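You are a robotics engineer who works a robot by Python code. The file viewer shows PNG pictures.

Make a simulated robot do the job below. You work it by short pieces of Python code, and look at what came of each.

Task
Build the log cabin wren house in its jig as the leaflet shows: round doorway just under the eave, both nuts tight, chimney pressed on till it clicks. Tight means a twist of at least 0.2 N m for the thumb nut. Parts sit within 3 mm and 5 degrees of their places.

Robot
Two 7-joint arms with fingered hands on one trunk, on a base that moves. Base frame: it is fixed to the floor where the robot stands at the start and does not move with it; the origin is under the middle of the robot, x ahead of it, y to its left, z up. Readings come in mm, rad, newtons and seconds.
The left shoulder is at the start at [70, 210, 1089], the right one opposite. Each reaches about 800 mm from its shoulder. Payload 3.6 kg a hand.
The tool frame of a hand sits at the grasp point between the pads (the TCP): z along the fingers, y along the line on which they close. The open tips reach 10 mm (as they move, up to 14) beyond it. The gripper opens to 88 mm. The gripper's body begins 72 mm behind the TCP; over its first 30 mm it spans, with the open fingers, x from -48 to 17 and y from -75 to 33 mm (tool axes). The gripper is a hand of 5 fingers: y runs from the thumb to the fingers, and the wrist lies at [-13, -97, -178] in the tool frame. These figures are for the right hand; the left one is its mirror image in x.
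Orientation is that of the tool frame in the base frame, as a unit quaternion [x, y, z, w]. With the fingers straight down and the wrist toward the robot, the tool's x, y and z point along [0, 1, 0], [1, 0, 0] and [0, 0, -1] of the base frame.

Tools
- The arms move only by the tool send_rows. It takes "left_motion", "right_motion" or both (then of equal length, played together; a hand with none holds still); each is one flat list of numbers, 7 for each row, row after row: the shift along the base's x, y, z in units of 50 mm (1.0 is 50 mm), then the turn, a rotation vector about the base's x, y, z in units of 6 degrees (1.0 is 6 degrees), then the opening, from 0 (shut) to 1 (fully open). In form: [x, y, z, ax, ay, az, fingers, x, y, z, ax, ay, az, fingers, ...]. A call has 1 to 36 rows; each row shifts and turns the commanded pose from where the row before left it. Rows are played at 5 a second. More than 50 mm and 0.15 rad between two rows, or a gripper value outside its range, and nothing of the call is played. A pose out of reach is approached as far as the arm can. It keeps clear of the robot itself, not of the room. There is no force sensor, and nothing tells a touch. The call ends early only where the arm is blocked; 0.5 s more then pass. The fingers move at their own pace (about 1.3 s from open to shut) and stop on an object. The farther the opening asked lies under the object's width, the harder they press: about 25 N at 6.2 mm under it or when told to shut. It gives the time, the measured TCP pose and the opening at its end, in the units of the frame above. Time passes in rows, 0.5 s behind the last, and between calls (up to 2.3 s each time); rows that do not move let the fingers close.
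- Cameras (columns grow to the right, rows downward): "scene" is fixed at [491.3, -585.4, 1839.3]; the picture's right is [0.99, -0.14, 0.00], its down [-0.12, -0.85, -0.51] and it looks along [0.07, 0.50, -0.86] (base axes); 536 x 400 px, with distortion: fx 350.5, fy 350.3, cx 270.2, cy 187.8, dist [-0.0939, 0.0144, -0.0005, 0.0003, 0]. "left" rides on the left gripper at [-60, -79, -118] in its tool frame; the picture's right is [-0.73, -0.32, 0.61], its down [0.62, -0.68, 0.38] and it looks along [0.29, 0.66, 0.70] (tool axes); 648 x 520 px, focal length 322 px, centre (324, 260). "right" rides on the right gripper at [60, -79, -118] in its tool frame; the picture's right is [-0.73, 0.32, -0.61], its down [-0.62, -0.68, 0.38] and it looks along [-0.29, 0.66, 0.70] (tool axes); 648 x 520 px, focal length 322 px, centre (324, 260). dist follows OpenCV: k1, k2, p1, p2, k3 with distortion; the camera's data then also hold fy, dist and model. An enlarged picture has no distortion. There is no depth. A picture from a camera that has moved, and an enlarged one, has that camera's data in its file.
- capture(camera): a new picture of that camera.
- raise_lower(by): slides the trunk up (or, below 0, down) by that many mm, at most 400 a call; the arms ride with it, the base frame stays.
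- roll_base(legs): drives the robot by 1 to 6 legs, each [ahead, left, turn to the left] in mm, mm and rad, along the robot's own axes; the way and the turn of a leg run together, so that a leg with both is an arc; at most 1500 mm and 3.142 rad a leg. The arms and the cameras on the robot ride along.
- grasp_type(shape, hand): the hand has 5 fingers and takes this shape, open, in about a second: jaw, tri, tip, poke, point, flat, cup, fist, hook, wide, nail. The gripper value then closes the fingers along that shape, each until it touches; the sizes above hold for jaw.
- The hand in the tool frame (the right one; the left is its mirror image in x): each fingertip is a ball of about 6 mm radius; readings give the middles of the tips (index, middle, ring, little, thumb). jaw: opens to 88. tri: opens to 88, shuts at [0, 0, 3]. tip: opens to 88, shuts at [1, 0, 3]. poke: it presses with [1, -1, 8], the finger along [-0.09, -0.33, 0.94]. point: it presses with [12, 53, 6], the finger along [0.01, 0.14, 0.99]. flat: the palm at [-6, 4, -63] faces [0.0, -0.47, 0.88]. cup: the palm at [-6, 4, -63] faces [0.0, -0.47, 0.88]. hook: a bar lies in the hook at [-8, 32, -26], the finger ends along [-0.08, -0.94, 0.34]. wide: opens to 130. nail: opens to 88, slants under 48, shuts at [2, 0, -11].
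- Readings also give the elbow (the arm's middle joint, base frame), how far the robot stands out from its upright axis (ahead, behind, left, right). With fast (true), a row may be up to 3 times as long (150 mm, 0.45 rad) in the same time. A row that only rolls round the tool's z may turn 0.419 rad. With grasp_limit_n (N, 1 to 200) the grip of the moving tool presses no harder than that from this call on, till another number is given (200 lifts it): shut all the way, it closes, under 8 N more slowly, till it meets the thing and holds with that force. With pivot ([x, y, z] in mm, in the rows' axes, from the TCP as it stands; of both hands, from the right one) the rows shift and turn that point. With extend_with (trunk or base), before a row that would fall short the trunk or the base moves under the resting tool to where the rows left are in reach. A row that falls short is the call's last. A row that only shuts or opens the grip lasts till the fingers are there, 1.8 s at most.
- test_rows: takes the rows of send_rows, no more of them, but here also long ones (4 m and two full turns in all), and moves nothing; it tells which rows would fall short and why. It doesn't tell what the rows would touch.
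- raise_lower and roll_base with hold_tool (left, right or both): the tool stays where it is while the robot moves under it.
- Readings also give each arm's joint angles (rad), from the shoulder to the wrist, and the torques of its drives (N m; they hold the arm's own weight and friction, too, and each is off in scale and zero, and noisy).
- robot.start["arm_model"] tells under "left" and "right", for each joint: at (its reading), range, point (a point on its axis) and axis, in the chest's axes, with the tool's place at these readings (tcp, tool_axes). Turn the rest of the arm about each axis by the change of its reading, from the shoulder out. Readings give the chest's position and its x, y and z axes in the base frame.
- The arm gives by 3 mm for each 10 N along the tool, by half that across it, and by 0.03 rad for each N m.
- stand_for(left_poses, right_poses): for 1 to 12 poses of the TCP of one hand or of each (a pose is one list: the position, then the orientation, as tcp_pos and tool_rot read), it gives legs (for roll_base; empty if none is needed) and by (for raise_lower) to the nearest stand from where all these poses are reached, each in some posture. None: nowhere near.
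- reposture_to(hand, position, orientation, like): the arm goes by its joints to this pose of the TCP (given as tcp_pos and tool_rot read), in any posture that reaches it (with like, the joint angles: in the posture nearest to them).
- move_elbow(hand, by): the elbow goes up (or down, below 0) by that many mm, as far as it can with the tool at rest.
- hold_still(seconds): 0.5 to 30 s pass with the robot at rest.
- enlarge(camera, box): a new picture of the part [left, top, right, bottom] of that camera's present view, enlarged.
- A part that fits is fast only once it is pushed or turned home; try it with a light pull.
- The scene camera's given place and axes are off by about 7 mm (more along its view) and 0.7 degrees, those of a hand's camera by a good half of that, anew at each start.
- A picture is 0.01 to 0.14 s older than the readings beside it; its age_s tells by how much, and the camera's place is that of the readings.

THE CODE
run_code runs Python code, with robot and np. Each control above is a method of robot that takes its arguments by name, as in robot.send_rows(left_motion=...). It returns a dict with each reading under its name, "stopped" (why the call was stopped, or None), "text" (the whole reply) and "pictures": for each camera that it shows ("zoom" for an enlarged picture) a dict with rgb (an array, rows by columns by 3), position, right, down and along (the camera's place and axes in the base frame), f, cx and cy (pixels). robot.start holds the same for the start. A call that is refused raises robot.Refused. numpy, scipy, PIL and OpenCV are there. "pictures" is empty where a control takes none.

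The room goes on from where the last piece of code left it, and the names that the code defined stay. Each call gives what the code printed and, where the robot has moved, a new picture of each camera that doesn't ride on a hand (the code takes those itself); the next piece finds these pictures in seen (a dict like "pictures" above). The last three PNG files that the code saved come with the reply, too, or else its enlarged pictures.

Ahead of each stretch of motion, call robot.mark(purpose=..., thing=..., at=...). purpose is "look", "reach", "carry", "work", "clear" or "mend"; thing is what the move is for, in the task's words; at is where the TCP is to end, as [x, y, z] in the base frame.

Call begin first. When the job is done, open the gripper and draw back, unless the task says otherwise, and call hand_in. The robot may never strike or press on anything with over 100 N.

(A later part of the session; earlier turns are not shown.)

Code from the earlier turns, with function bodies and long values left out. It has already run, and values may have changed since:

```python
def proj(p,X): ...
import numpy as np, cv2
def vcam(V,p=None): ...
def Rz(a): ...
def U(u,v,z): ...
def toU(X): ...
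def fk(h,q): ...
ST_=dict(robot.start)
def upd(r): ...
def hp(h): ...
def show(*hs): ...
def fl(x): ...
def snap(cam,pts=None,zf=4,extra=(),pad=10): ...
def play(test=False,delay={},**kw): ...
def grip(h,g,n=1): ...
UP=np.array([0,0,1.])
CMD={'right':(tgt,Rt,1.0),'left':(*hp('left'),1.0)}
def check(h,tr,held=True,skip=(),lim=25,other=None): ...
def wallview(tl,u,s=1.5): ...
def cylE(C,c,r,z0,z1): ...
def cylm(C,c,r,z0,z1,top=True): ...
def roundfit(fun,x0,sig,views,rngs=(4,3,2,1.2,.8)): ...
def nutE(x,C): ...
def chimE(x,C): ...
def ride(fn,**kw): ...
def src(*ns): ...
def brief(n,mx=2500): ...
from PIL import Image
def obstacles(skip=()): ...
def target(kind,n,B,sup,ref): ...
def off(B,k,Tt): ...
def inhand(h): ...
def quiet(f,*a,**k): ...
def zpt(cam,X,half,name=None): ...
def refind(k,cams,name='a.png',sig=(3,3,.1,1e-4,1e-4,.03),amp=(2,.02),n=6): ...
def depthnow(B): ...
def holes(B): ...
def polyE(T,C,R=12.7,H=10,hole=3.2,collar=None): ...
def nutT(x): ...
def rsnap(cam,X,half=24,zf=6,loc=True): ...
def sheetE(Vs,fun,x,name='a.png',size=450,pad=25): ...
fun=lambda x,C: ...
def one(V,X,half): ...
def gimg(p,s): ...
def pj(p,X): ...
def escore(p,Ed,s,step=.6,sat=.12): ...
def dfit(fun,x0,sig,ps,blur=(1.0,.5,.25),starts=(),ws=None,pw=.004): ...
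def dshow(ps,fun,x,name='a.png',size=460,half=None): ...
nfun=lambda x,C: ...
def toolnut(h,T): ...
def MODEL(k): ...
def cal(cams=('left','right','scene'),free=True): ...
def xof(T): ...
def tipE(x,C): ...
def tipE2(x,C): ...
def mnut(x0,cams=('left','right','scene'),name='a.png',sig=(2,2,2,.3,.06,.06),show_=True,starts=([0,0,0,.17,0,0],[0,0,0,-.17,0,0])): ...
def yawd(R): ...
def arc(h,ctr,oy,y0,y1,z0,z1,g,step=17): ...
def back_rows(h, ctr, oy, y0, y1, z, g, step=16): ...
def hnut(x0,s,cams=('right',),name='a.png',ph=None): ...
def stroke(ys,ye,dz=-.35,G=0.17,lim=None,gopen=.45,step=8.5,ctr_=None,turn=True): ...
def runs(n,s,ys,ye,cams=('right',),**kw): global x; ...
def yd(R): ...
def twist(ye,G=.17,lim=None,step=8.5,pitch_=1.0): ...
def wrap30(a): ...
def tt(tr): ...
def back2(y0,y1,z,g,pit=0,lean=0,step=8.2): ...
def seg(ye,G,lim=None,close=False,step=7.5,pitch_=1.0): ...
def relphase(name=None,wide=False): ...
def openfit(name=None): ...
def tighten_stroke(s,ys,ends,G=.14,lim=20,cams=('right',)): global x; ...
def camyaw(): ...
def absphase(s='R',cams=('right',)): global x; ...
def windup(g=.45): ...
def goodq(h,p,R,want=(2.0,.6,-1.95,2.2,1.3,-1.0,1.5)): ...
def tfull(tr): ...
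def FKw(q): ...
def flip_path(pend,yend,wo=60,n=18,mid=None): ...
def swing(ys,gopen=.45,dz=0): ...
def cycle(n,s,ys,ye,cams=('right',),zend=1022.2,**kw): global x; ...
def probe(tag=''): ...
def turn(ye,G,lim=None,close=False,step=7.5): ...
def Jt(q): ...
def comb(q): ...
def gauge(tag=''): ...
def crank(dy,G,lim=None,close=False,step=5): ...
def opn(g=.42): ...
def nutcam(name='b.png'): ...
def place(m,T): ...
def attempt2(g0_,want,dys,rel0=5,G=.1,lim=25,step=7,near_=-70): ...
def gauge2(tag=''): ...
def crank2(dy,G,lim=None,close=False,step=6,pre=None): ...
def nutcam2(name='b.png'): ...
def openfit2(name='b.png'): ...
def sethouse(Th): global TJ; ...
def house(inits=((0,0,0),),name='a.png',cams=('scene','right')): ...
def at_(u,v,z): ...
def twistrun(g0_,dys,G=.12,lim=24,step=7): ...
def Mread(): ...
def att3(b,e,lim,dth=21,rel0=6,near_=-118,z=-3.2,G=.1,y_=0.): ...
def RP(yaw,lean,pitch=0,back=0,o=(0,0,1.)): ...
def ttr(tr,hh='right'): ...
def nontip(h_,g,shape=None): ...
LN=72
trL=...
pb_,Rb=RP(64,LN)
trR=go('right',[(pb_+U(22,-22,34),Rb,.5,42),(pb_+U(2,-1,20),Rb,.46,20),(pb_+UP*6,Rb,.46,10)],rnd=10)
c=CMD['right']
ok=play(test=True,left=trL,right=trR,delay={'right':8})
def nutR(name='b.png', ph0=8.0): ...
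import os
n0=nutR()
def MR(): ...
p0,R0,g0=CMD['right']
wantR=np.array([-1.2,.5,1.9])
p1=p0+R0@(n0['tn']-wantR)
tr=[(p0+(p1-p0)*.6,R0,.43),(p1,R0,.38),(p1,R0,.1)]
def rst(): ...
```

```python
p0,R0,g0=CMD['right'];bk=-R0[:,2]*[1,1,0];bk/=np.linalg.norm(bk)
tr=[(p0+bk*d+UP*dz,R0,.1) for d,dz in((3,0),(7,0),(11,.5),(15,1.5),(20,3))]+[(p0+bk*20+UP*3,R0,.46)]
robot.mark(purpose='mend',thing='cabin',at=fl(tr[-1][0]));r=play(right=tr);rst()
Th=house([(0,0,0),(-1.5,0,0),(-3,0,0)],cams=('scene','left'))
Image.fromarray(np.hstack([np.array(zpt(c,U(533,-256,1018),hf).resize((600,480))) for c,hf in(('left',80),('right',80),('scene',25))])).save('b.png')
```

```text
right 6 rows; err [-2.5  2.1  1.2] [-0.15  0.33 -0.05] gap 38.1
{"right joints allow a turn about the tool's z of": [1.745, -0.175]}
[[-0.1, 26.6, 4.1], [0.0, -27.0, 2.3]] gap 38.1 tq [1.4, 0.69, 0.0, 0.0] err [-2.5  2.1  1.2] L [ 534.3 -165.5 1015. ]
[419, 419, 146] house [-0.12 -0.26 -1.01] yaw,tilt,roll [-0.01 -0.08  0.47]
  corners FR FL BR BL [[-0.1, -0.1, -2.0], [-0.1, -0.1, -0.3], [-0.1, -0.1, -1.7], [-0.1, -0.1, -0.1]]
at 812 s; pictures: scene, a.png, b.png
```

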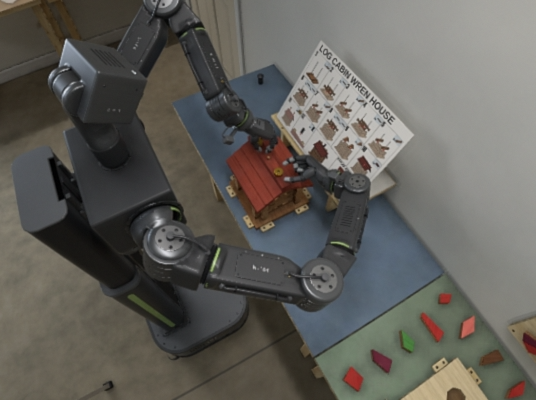

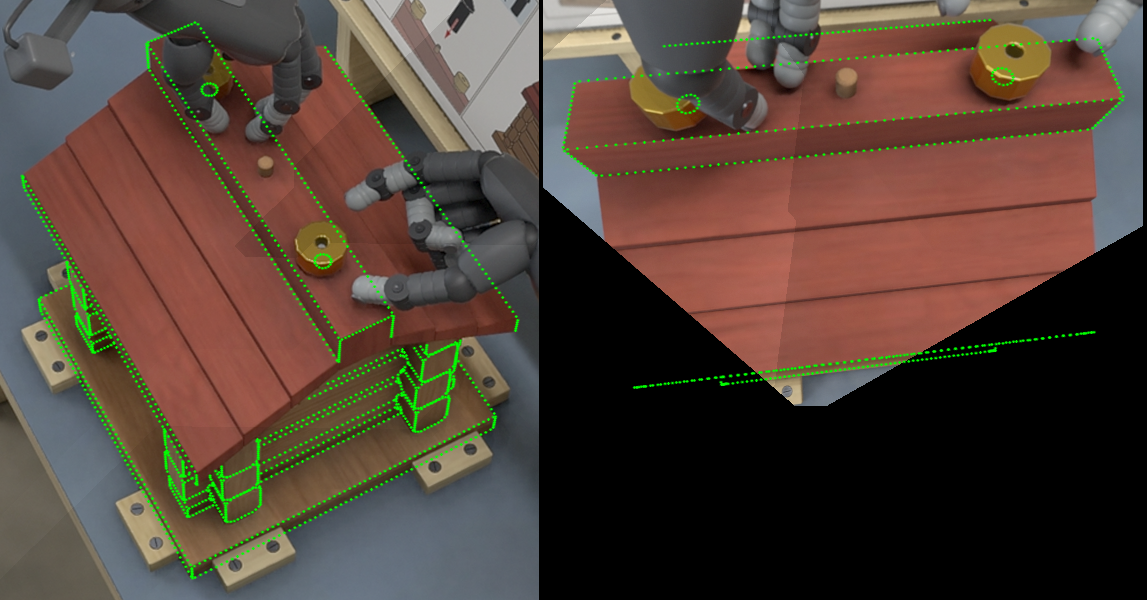

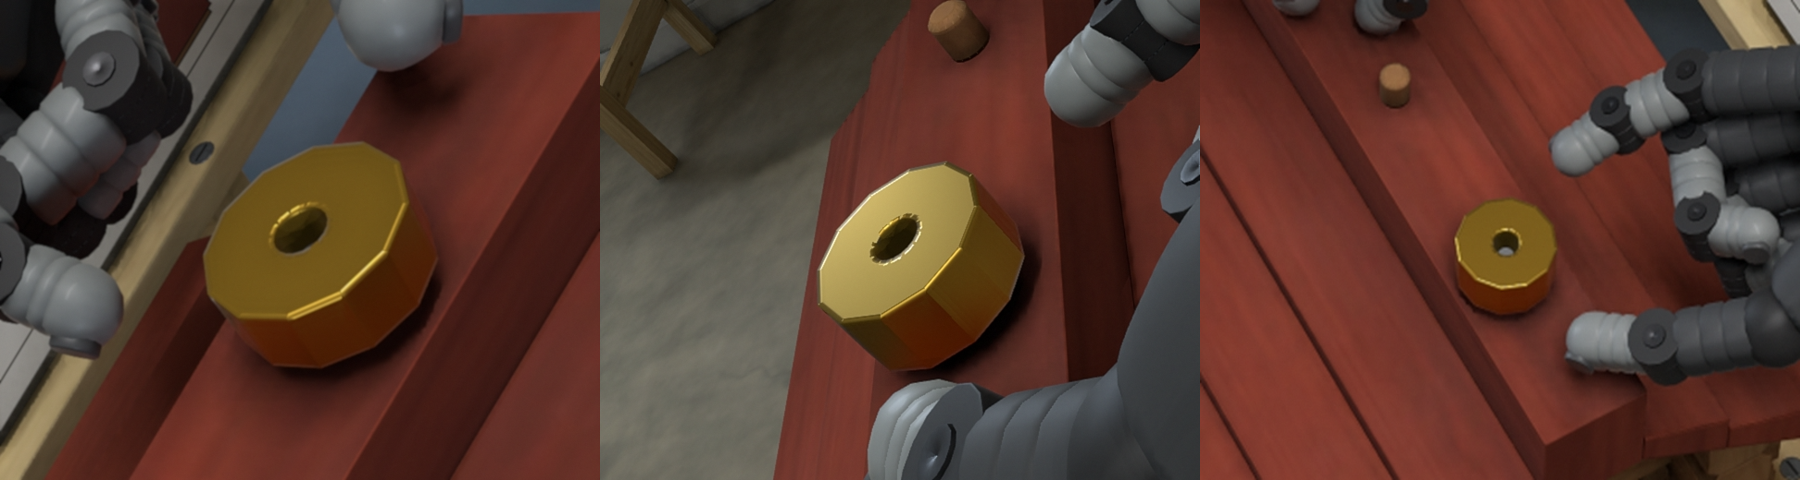

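```python
print(np.array(ST_['left_fingertips']),ST_['left_finger_gap'],toU(hp('left')[0]-CMD['left'][0]).round(1),ST_['left_joint torques'])
n2_=nutR()
```

```text
[[ -7.4   9.4   2.9]
 [  7.6  15.6   3.9]
 [ 20.3  -6.3 -47.9]
 [ 31.2  -6.8 -52.2]
 [  0.5 -11.7   2.2]] 11.5 [-0.5  1.5  8.5] [3.25, -2.18, 0.63, 1.29, 1.23, 0.7, 0.13]
nut mid in right tool [ 3.6 -0.7 19.9] phaseR 22.3 (0.57) phaseL 24.2 (0.53) posR [ 534.4 -259.1 1021.4] posL [ 531.1 -255.4 1021.9] TCP [ 553.6 -265.4 1020.2]
at 814 s; pictures: b.png
```

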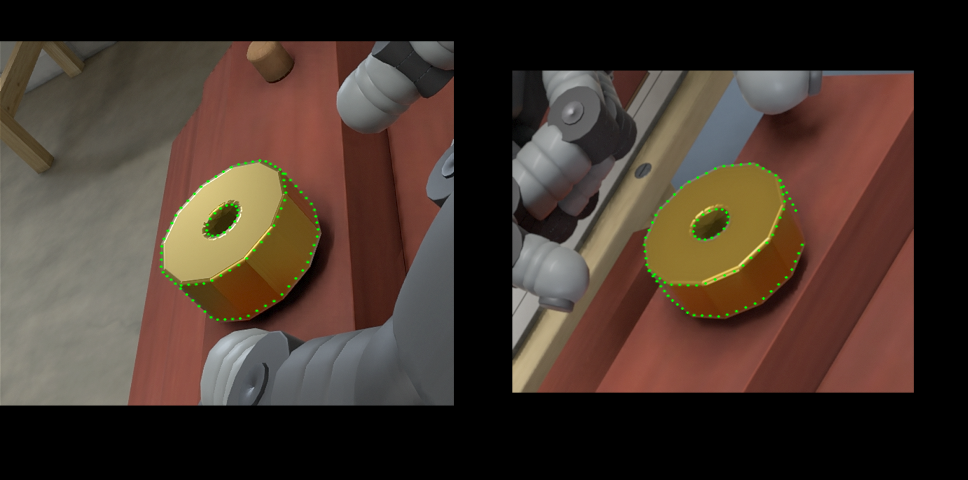

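```python
p0,R0,g0=CMD['right'];wantR=np.array([-1.2,.3,-2.3]);tn=(n2_['tn']+np.array([1.1,0,21.1]))/2;p1=p0+R0@(tn-wantR);print(toU(p1-p0),toU(p1))
tr=[(p0+(p1-p0)*f,R0,g) for f,g in((.3,.46),(.7,.44),(1,.4))]
robot.mark(purpose='reach',thing='thumb nut',at=fl(p1));r=play(right=tr);rst();n3_=nutR(ph0=23)
Image.fromarray(np.hstack([np.array(zpt(c,U(533,-256,1018),hf).resize((600,480))) for c,hf in(('left',80),('right',80),('scene',25))])).save('a.png')
```

```text
[-20.75997035   9.40903607  -3.67975701] [ 535.33886131 -258.05497924 1015.31663797]
right 3 rows; err [-1.9  0.4  2.3] [-0.06  0.3  -0.12] gap 34.3
{"right joints allow a turn about the tool's z of": [1.745, -0.349]}
[[-0.1, 23.4, 3.7], [0.1, -23.8, 2.7]] gap 34.3 tq [1.86, 0.65, -0.02, -0.04] err [-1.9  0.4  2.3] L [ 534.5 -165.3 1015.2]
nut mid in right tool [-0.1 -0.2 -2.1] phaseR 24.3 (0.55) phaseL 24.5 (0.55) posR [ 534.9 -258.9 1022.6] posL [ 531.  -255.3 1022. ] TCP [ 533.5 -257.7 1017.6]
at 815 s; pictures: scene, b.png, a.png
```

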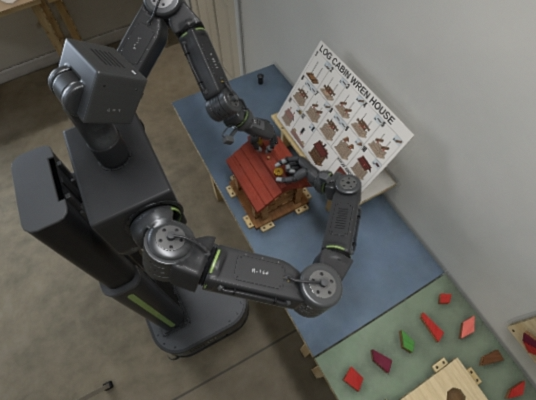

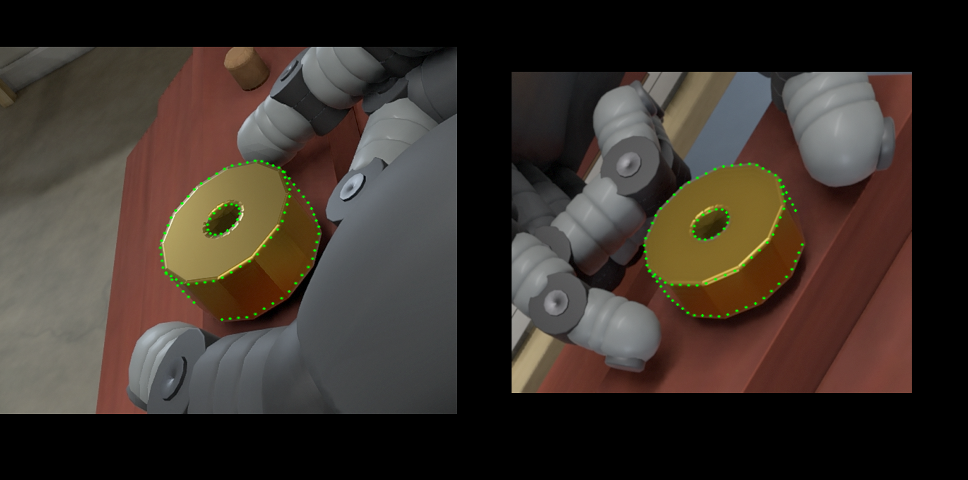

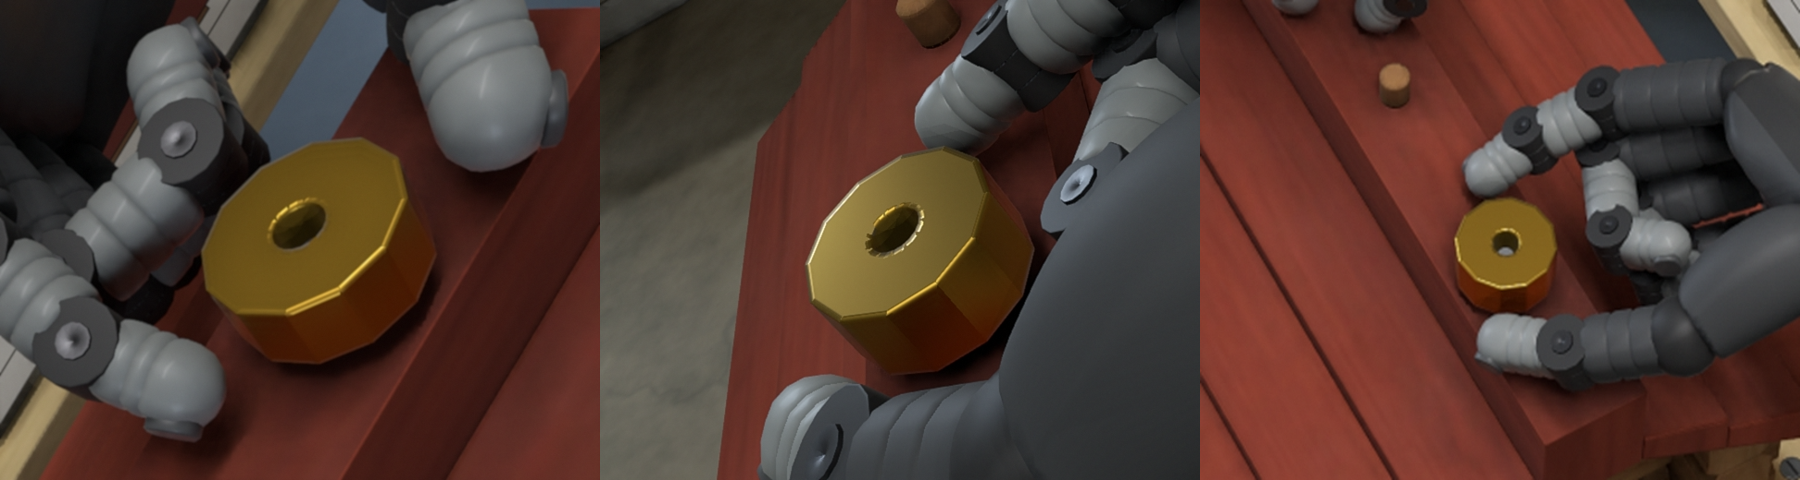

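```python
def strokeR(adv=0.,lim=25,dth=22,G=.1,deep=6.,dz=0.,back=0.,opn_=True):
    p0,R0,g0=CMD['right'];tr=[]
    fw=R0[:,2]*[1,1,0];fw/=np.linalg.norm(fw);p1=p0+fw*adv+UP*dz;c=p1+R0@[0,0,3]-fw*deep
    def rot(a,p=p1):D=Rz(np.radians(a));return c+D@(p-c),D@R0
    n=int(np.ceil(back/8.2))
    for i in range(1,n+1):tr.append((*rot(back*i/n,p0+(p1-p0)*i/n),.4))
    if not n and (adv or dz):tr.append((p1,R0,.39))
    tr.append((*rot(back),G));k=int(np.ceil(dth/7.5));tr+=[(*rot(back-dth*i/k),G) for i in range(1,k+1)]
    t=ttr(tr)
    if t!='ok':print(t);return
    robot.mark(purpose='work',thing='thumb nut',at=fl(tr[-1][0]));quiet(play,right=tr,grasp_limit_n=lim);s=dict(ST_);rst()
    if opn_:quiet(play,right=grip('right',.4));rst()
    q=np.array(s['right_joint angles']);a,b,P,Ax=fk('right',q);J=np.array([np.cross(Ax,a-P)@b[:,k]/1000 for k in(0,1,2)]).T;dq=np.array(s['right_joint torques'])-np.array(ST_['right_joint torques'])
    print('  dtq',dq.round(2),'axis.down',(Ax@[0,0,-1]).round(2),'J',J[4:].round(3).tolist())
strokeR(adv=3.7)
n4_=nutR(ph0=15)
Image.fromarray(np.hstack([np.array(zpt(c,U(533,-256,1018),hf).resize((600,480))) for c,hf in(('left',80),('right',80),('scene',25))])).save('a.png')
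```

```text
[[1.8, 10.0, 2.4], [2.3, -14.6, 2.5]] gap 8.6 tq [1.71, -1.8, -0.76, -0.42] err [-0.2 -2.2  6.6] L [ 533.8 -165.8 1016.2]
[[0.0, 23.7, 3.5], [0.5, -23.8, 2.3]] gap 35.1 tq [3.64, 0.85, -0.23, 0.08] err [-0.5 -1.9  2.3] L [ 534.1 -165.7 1016.1]
  dtq [-7.14  0.44 -6.79 -1.93 -2.65 -0.53 -0.5 ] axis.down [-0.    0.86  0.29 -0.94  0.08  0.96  0.24] J [[0.163, 0.01, -0.017], [-0.013, 0.178, -0.096], [0.03, 0.01, -0.008]]
nut mid in right tool [-0.9 -0.1 -3.9] phaseR 6.5 (0.56) phaseL 7.5 (0.56) posR [ 533.6 -259.7 1020.4] posL [ 531.  -255.3 1022.1] TCP [ 532.2 -257.4 1017.6]
at 826 s; pictures: scene, b.png, a.png
```

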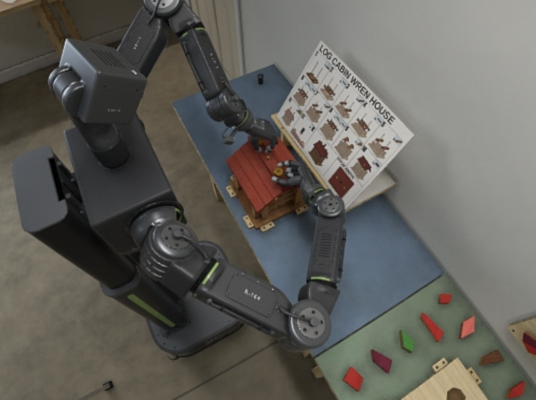

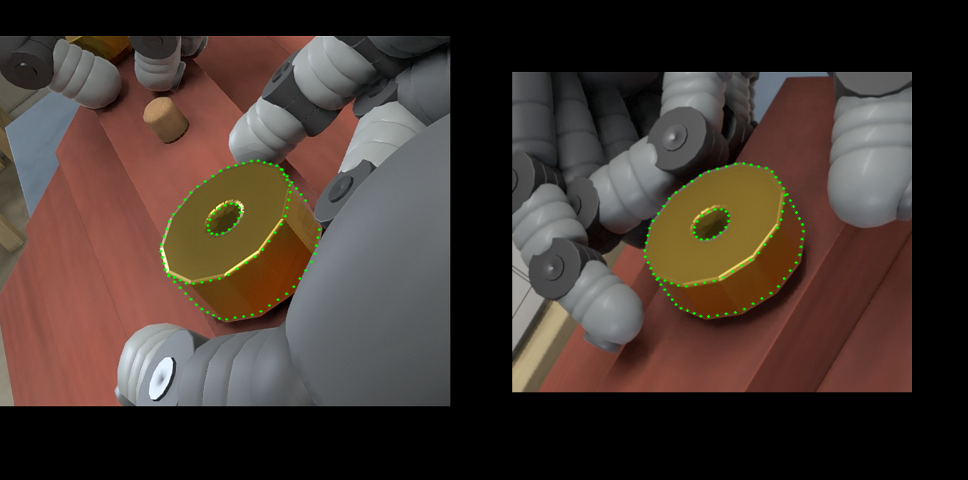

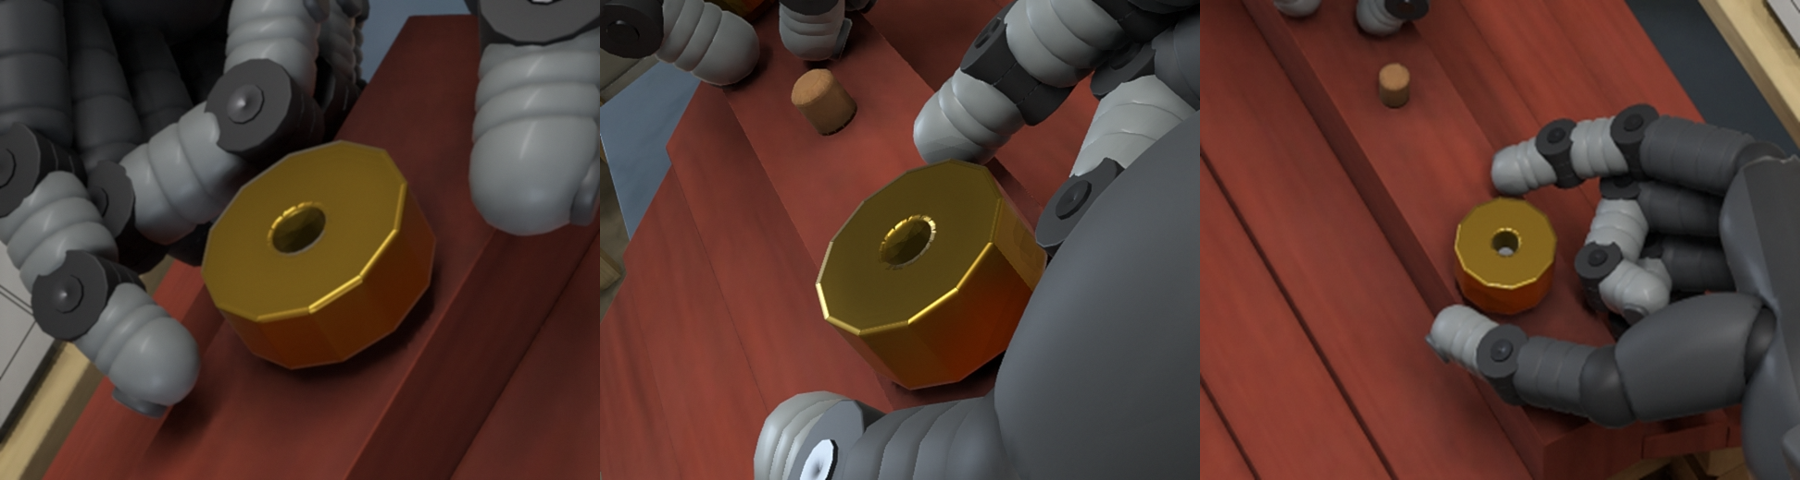

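```python
strokeR(adv=-.4,dz=-1.5,back=22,deep=5.2)
n5_=nutR(ph0=0)
Image.fromarray(np.hstack([np.array(zpt(c,U(533,-256,1018),hf).resize((600,480))) for c,hf in(('left',80),('right',80),('scene',25))])).save('a.png')
```

```text
[[1.9, 4.0, 1.1], [8.3, -8.9, 1.8]] gap 13.1 tq [2.59, -1.88, -0.27, -0.46] err [ 0.3 -3.8  6.7] L [ 534.1 -167.6 1017.8]
[[0.3, 23.5, 3.1], [0.1, -24.1, 2.5]] gap 35.0 tq [3.19, 0.72, -0.08, 0.05] err [-1.7 -0.   1.6] L [ 534.8 -164.9 1015.4]
  dtq [-6.94 -1.34 -6.42 -0.6  -2.6  -0.19 -0.51] axis.down [-0.    0.84  0.3  -0.94  0.07  0.96  0.24] J [[0.164, 0.01, -0.017], [-0.013, 0.178, -0.096], [0.03, 0.01, -0.008]]
nut mid in right tool [ 1.3 -0.1 -5. ] phaseR 9.8 (0.55) phaseL 9.8 (0.56) posR [ 533.5 -261.5 1022.8] posL [ 531.  -255.3 1022.1] TCP [ 531.3 -255.8 1015.4]
at 840 s; pictures: scene, b.png, a.png
```

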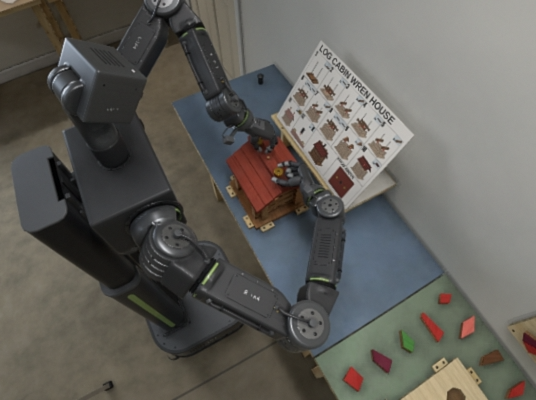

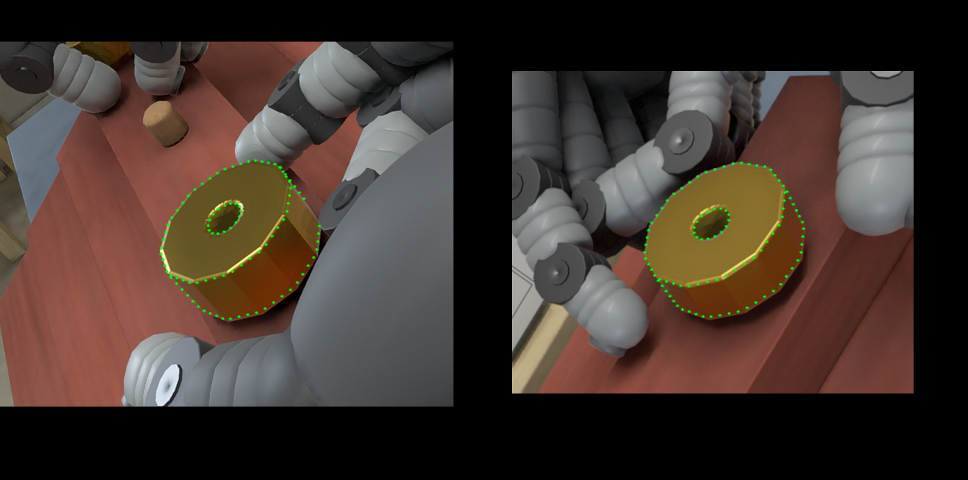

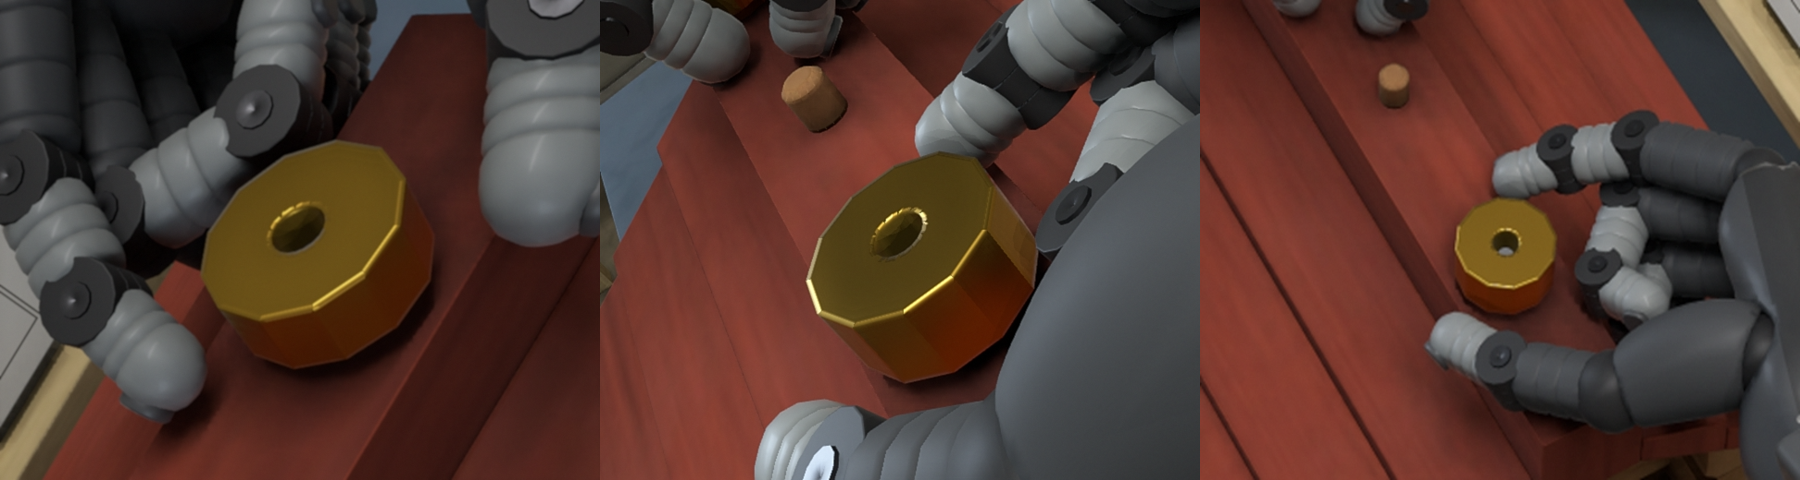

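```python
def strokeS(adv=0.,lim=25,steps=(7,7),G=.1,deep=4.,dz=0.,back=0.):
    p0,R0,g0=CMD['right'];tr=[]
    fw=R0[:,2]*[1,1,0];fw/=np.linalg.norm(fw);p1=p0+fw*adv+UP*dz;c=p1+R0@[0,0,3]-fw*deep
    def rot(a,p=p1):D=Rz(np.radians(a));return c+D@(p-c),D@R0
    n=int(np.ceil(back/8.2))
    for i in range(1,n+1):tr.append((*rot(back*i/n,p0+(p1-p0)*i/n),.4))
    if not n and (adv or dz):tr.append((p1,R0,.39))
    tr.append((*rot(back),G));t=ttr(tr+[(*rot(back-a),G) for a in np.cumsum(steps)])
    if t!='ok':print(t);return
    def rd():
        F=np.array(ST_['right_fingertips']);e=toU(hp('right')[0]-CMD['right'][0]);print('y %.0f'%yd(CMD['right'][1]),F.tolist(),'tq',ST_['right_joint torques'],'err',e.round(1),'L',toU(hp('left')[0]).round(1));return F,e
    robot.mark(purpose='work',thing='thumb nut',at=fl(rot(back-sum(steps))[0]));quiet(play,right=tr,grasp_limit_n=lim);F,e=rd()
    for a in np.cumsum(steps):
        if F[0,1]-F[4,1]<25 or e[2]>5 or F[4,0]>4:break
        quiet(play,right=[(*rot(back-a),G)]);F,e=rd()
    quiet(play,right=grip('right',.4));rd()
strokeS(adv=-1.3,dz=.5,back=23)
n6_=nutR(ph0=5)
Image.fromarray(np.hstack([np.array(zpt(c,U(533,-256,1018),hf).resize((600,480))) for c,hf in(('left',80),('right',80),('scene',25))])).save('a.png')
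```

```text
y 65 [[1.2, 8.7, 1.8], [-7.1, -1.7, -40.8], [-21.0, -6.2, -49.4], [-30.9, -6.6, -53.9], [1.8, -10.8, 2.1]] tq [15.0, 4.1, 7.05, -2.54, -0.03, 1.59, -0.11] err [-6.7  2.5  2.8] L [ 532.8 -164.1 1016. ]
y 65 [[1.7, 10.3, -0.4], [-7.6, -2.7, -39.4], [-20.8, -5.3, -47.1], [-31.0, -6.1, -51.8], [-0.2, -25.4, 2.7]] tq [7.03, -1.64, -0.7, 4.9, -1.65, -0.93, -0.36] err [ 2.6 -2.4  7.8] L [ 534.5 -165.9 1016.2]
nut mid in right tool [-1.5  2.6  3.8] phaseR 23.8 (0.56) phaseL 24.0 (0.56) posR [ 534.2 -256.4 1021.4] posL [ 531.1 -255.4 1022.1] TCP [ 536.2 -259.5 1022.1]
at 854 s; pictures: scene, b.png, a.png
```

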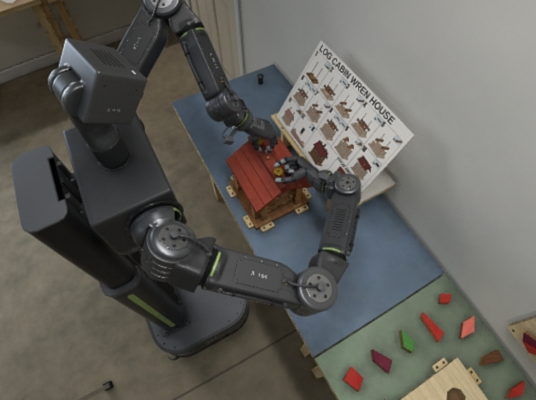

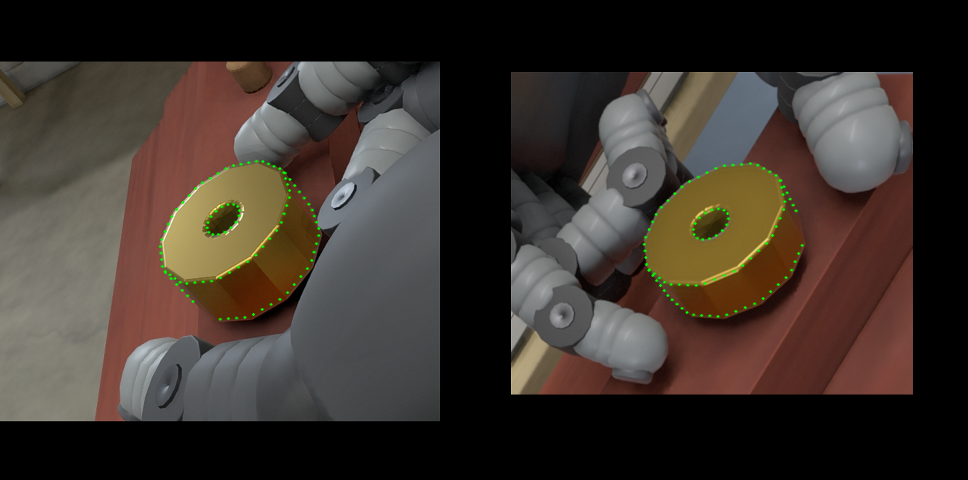

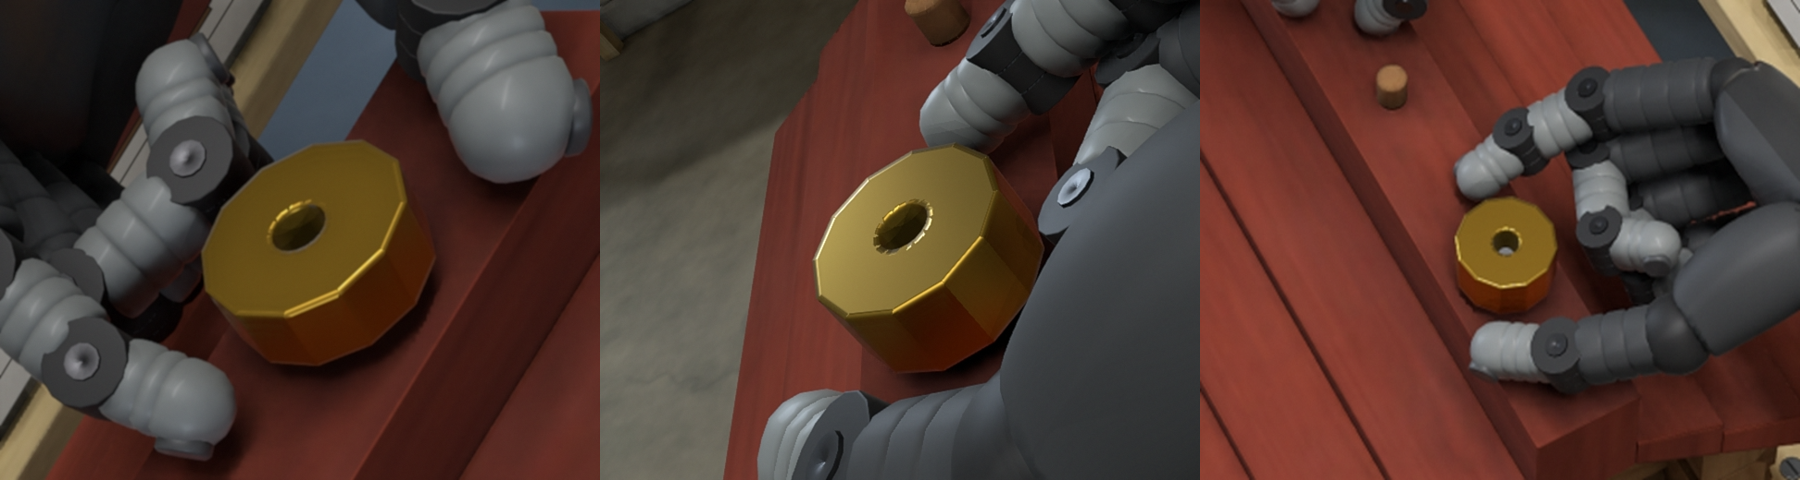

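```python
VL=snap('left');VL['n']=np.zeros(6);q_=vcam(VL);cc=np.array(proj(q_,np.array([U(531.1,-255.4,1018)]))).ravel()[:2];BOXL=[int(cc[0]-81),int(cc[1]-65),int(cc[0]+81),int(cc[1]+65)];print(BOXL)
SH=[]
def shot():SH.append(robot.enlarge(camera='left',box=BOXL)['pictures']['zoom']);return SH[-1]
def phL(z,ph0=15):
    P=vcam(VL,z);c0=U(531.1,-255.4,1022.1);pp=P['f']/np.linalg.norm(c0-P['position']);gs=[]
    for a in np.arange(-6,6.1,1.):
        for b in np.arange(-6,6.1,1.):
            x0=np.r_[toU(c0+P['right']*a+P['down']*b),np.radians(ph0),0,0];gs.append((escore(P,nfun(x0,P['position']),.7*pp,step=1.2),x0))
    gs.sort(key=lambda t:-t[0]);xl,sl=dfit(nfun,gs[0][1],[2,2,2,.6,0,0],[P],starts=[[0,0,0,a,0,0] for a in(-.2,-.07,.07,.2)],blur=(.7,.25))
    return round(np.degrees(xl[3])%30,1),xl[:3].round(1),round(float(sl[0]),2)
print(phL(shot()))
def strokeF(adv=0.,lim=25,steps=(12,12),G=.1,deep=2.,dz=0.,back=0.,dy=0.):
    p0,R0,g0=CMD['right'];tr=[];SH.clear()
    fw=R0[:,2]*[1,1,0];fw/=np.linalg.norm(fw);p1=p0+fw*adv+UP*dz+R0[:,1]*dy;c=p1+R0@[0,0,3]-fw*deep
    def rot(a,p=p1):D=Rz(np.radians(a));return c+D@(p-c),D@R0
    n=int(np.ceil(abs(back)/8.2))
    for i in range(1,n+1):tr.append((*rot(back*i/n,p0+(p1-p0)*i/n),.39))
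    if not n and (adv or dz):tr.append((p1,R0,.39))
    tr.append((*rot(back),G));t=ttr(tr+[(*rot(back-a),G) for a in np.linspace(0,sum(steps),6)[1:]])
    if t!='ok':print(t);return
    def rd():
        F=np.array(ST_['right_fingertips']);e=toU(hp('right')[0]-CMD['right'][0]);print('t %.1f y %.0f'%(ST_['time_s'],yd(CMD['right'][1])),F[[0,2,4]].tolist(),'tq',ST_['right_joint torques'],'err',e.round(1),'L',toU(hp('left')[0]).round(1));shot();return F,e
    robot.mark(purpose='work',thing='thumb nut',at=fl(rot(back-sum(steps))[0]));quiet(play,right=tr,grasp_limit_n=lim);F,e=rd();a0=0
    for a in np.cumsum(steps):
        if F[0,1]-F[4,1]<23 or e[2]>5.5 or F[4,0]>4.5:break
        k=int(np.ceil((a-a0)/7.5));quiet(play,right=[(*rot(back-(a0+(a-a0)*i/k)),G) for i in range(1,k+1)]);a0=a;F,e=rd()
    quiet(play,right=grip('right',.4));rd()
    print([phL(z) for z in SH]);Image.fromarray(np.hstack([z['rgb'][60:460,60:560] for z in SH])).save('a.png')
print(yd(CMD['right'][1]));strokeF(adv=-2.2,dz=.7,back=69-yd(CMD['right'][1]))
zpt('scene',U(533,-256,1018),25,'b.png')
```

```text
[352, 92, 514, 222]
(np.float64(24.0), array([ 531. , -255.3, 1022.2]), 0.57)
64.99999999999983
t 860.8 y 69 [[0.1, 14.5, 2.9], [-19.6, -5.7, -50.7], [-0.1, -11.7, 2.4]] tq [13.87, 0.02, 5.29, 4.42, 1.34, -0.91, 0.04] err [0.9 0.5 1.7] L [ 534.5 -165.3 1016.2]
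t 862.3 y 57 [[0.9, 14.1, 4.8], [-21.4, -4.4, -55.0], [-0.1, -11.7, 2.4]] tq [10.49, 0.62, 3.67, 4.15, 0.33, -0.93, -0.1] err [0.1 0.5 3. ] L [ 534.1 -165.8 1016.2]
t 863.7 y 45 [[1.1, 16.1, 4.2], [-21.6, -4.0, -54.3], [0.2, -12.8, 3.4]] tq [10.24, 0.56, 4.56, 5.02, 0.77, -0.81, -0.02] err [ 0.2 -0.6  2. ] L [ 534.3 -166.  1016.2]
t 865.9 y 45 [[0.5, 24.7, 2.8], [-21.1, -6.3, -45.5], [0.3, -23.4, 2.0]] tq [11.92, 2.08, 5.55, 2.16, 0.49, 0.25, 0.05] err [-2.6  1.8  0.4] L [ 534.1 -165.4 1016.2]
[(np.float64(24.2), array([ 531.6, -254.9, 1022.9]), 0.47), (np.float64(13.6), array([ 530.3, -253.1, 1024.7]), 0.47), (np.float64(2.8), array([ 531.3, -255.2, 1023.2]), 0.52), (np.float64(6.6), array([ 531.2, -257.4, 1023.6]), 0.57)]
at 869 s; pictures: scene, a.png, b.png
```

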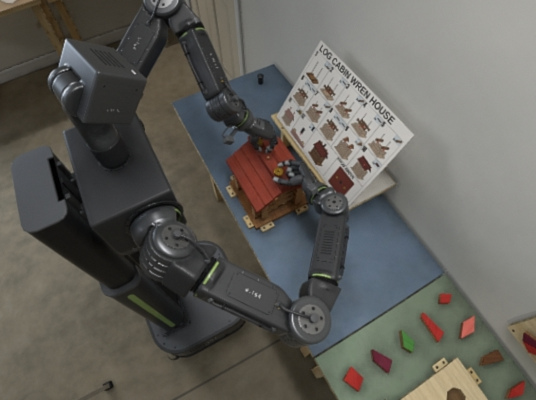

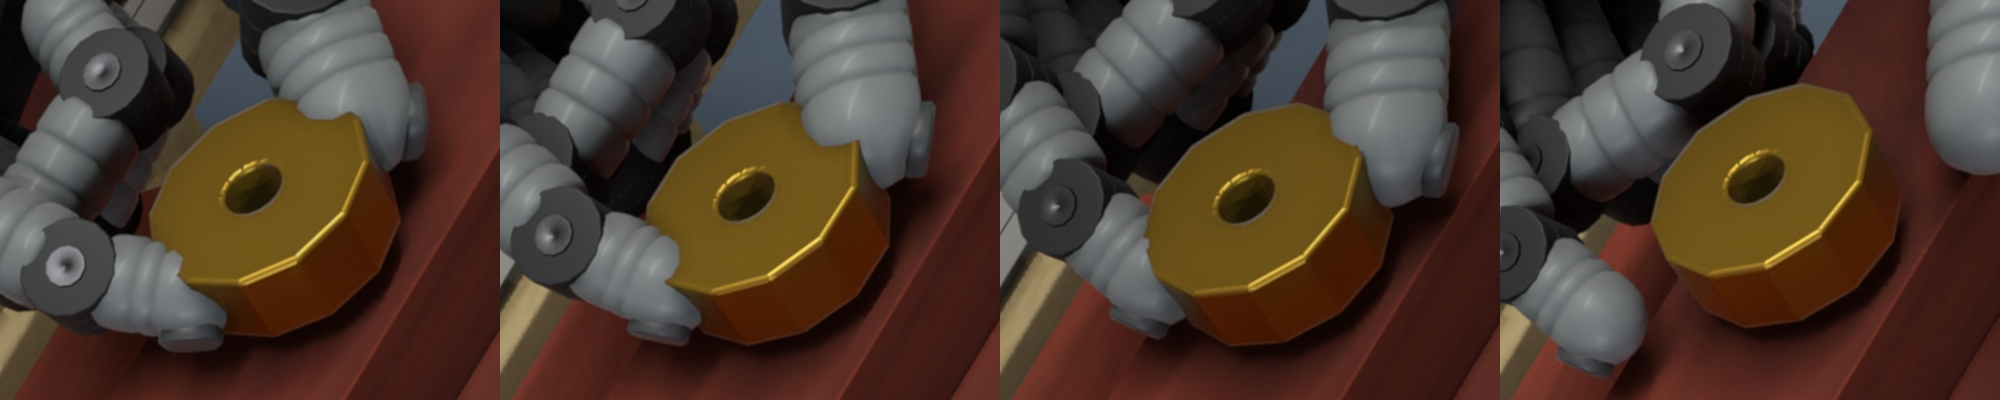

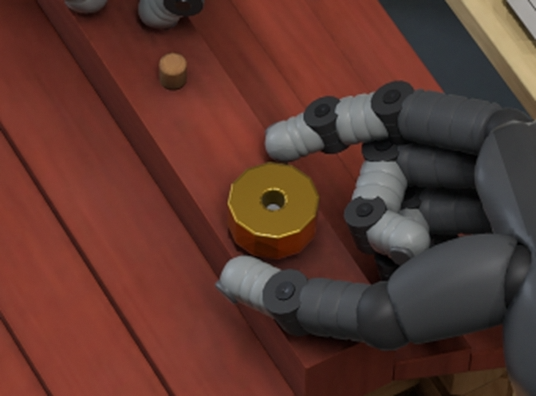

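```python
strokeF(back=8.2,steps=(9,9),deep=2.5)
zpt('scene',U(533,-256,1018),25,'b.png')
```

```text
t 873.2 y 53 [[3.9, -5.1, -3.2], [-20.8, -5.9, -51.8], [-2.1, 14.9, -9.7]] tq [13.68, 1.62, 6.9, 8.55, 2.49, -3.36, 0.04] err [ 2.9  2.9 -1.1] L [ 533.9 -165.7 1019.7]
t 875.0 y 53 [[-0.1, 24.3, 4.1], [-19.8, -6.0, -47.4], [0.3, -25.0, 2.5]] tq [12.63, 2.42, 5.67, 2.55, 0.6, 0.2, 0.04] err [-2.5  2.1  1.8] L [ 532.8 -167.  1017.7]
[(np.float64(18.1), array([ 524. , -255.8, 1026.6]), 0.42), (np.float64(0.9), array([ 531.4, -256.3, 1022.8]), 0.57)]
at 878 s; pictures: scene, a.png, b.png
```

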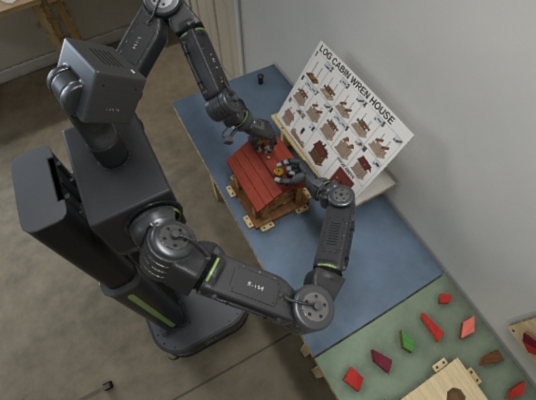

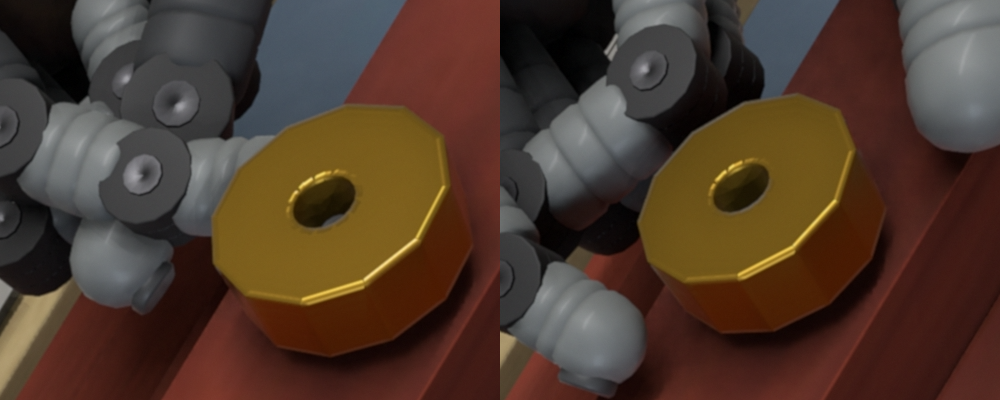

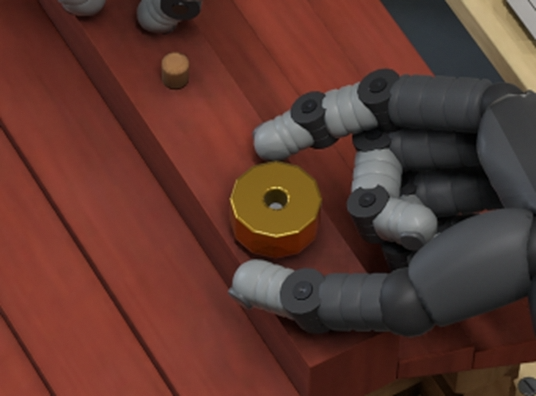

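```python
print(yd(CMD['right'][1]),toU(CMD['right'][0]))
p,R=RP(72,LN,o=(0,0,-2));c=CMD['right'];CMD['right']=(p,R,.4);check('right',[(p,R,.4)],skip=('n2','rodR'),lim=40);CMD['right']=c
strokeF(adv=1.0,lim=16,back=72-yd(CMD['right'][1]),steps=(11,11,11),deep=4.5)
zpt('scene',U(533,-256,1018),25,'b.png')
```

```text
53.19999999999999 [ 535.45854552 -258.23917616 1015.01663797]
right clear: hand-roof 1@0[0,-19,3], hand-rodR 14@0[0,-19,3], hand-leaflet 18@0[-13,-97,-178], hand-GR 24@0[-35,14,-36], hand-otherhand 34@0[1,27,-9]
t 883.2 y 72 [[1.8, 11.5, 3.6], [-20.7, -6.5, -52.0], [1.3, -13.6, 2.8]] tq [14.2, 2.69, 5.03, 0.28, 0.12, 0.13, -0.08] err [-3.1  1.9  2.8] L [ 532.4 -166.8 1016. ]
t 884.6 y 61 [[0.6, 12.1, 3.9], [-20.9, -4.1, -54.9], [1.2, -12.6, 2.9]] tq [12.29, 2.93, 4.95, 0.95, 0.12, 0.04, -0.08] err [-2.2  1.9  2.8] L [ 532.6 -167.  1016.1]
t 886.0 y 50 [[0.6, 12.1, 3.9], [-20.3, -3.5, -53.8], [0.6, -14.0, 3.2]] tq [11.57, 3.46, 5.53, 1.45, 0.32, 0.1, -0.05] err [-2.1  2.9  2.7] L [ 532.8 -166.9 1016.1]
t 887.6 y 39 [[1.0, 13.1, 4.1], [-20.8, -3.9, -53.0], [0.8, -13.1, 4.0]] tq [10.0, 3.91, 4.92, 1.38, 0.08, 0.16, -0.07] err [-2.7  1.4  1.3] L [ 532.5 -166.5 1015.9]
t 888.9 y 39 [[-0.2, 24.2, 4.1], [-21.2, -5.7, -47.2], [0.0, -23.7, 2.2]] tq [10.98, 2.02, 5.53, 2.94, 0.58, -0.03, 0.05] err [-1.7  0.3  2.4] L [ 532.7 -167.  1016. ]
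[(np.float64(27.3), array([ 532.4, -254.9, 1024.1]), 0.38), (np.float64(18.2), array([ 531.7, -254.5, 1024.3]), 0.38), (np.float64(8.5), array([ 531.1, -253.9, 1024.5]), 0.4), (np.float64(27.9), array([ 531.6, -254.1, 1024.5]), 0.4), (np.float64(26.6), array([ 531.9, -254.9, 1021.9]), 0.54)]
at 889 s; pictures: scene, b.png
```

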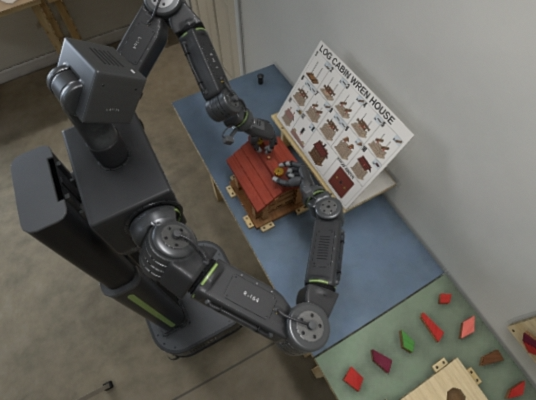

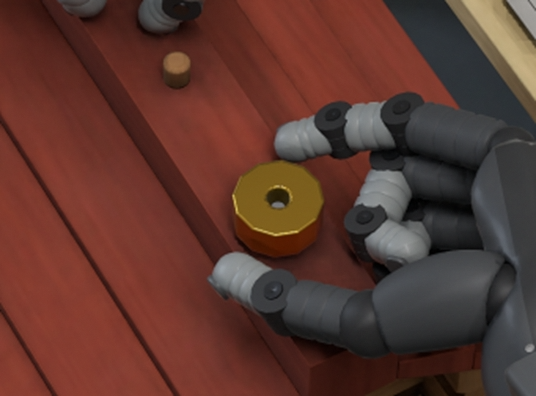

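```python
strokeF(lim=16,back=68-yd(CMD['right'][1]),steps=(15,15),deep=4.5)
zpt('scene',U(533,-256,1018),25,'b.png')
```

```text
t 891.3 y 68 [[2.0, 11.7, 2.9], [-20.1, -6.8, -51.4], [1.8, -11.5, 1.5]] tq [13.35, 2.64, 4.86, 0.5, -0.07, 0.17, -0.1] err [-4.3  2.7  2.2] L [ 531.8 -165.6 1016.2]
t 892.4 y 53 [[0.2, 10.7, 3.3], [-21.2, -3.4, -54.8], [1.5, -12.9, 1.8]] tq [10.7, 4.6, 4.23, 0.02, -0.48, -0.03, -0.14] err [-2.2  2.7  1.6] L [ 531.8 -165.7 1016.2]
t 893.4 y 38 [[1.0, 12.8, 3.7], [-21.2, -3.4, -54.8], [1.3, -13.8, 2.5]] tq [10.12, 4.35, 5.31, 1.32, 0.12, 0.3, -0.06] err [-0.6  1.3  2.1] L [ 532.2 -165.8 1016.2]
t 894.8 y 38 [[0.5, 24.2, 4.0], [-20.2, -6.0, -45.8], [0.2, -24.3, 1.7]] tq [10.75, 2.11, 5.56, 3.15, 0.62, -0.04, 0.04] err [ 0.2 -0.1  1.3] L [ 532.6 -167.1 1015.5]
[(np.float64(7.6), array([ 531.5, -254.4, 1023.9]), 0.39), (np.float64(22.5), array([ 531.8, -254.4, 1023.9]), 0.37), (np.float64(12.1), array([ 531.8, -254.6, 1023.8]), 0.4), (np.float64(11.7), array([ 532.7, -255.7, 1022. ]), 0.55)]
at 895 s; pictures: scene, a.png, b.png
```

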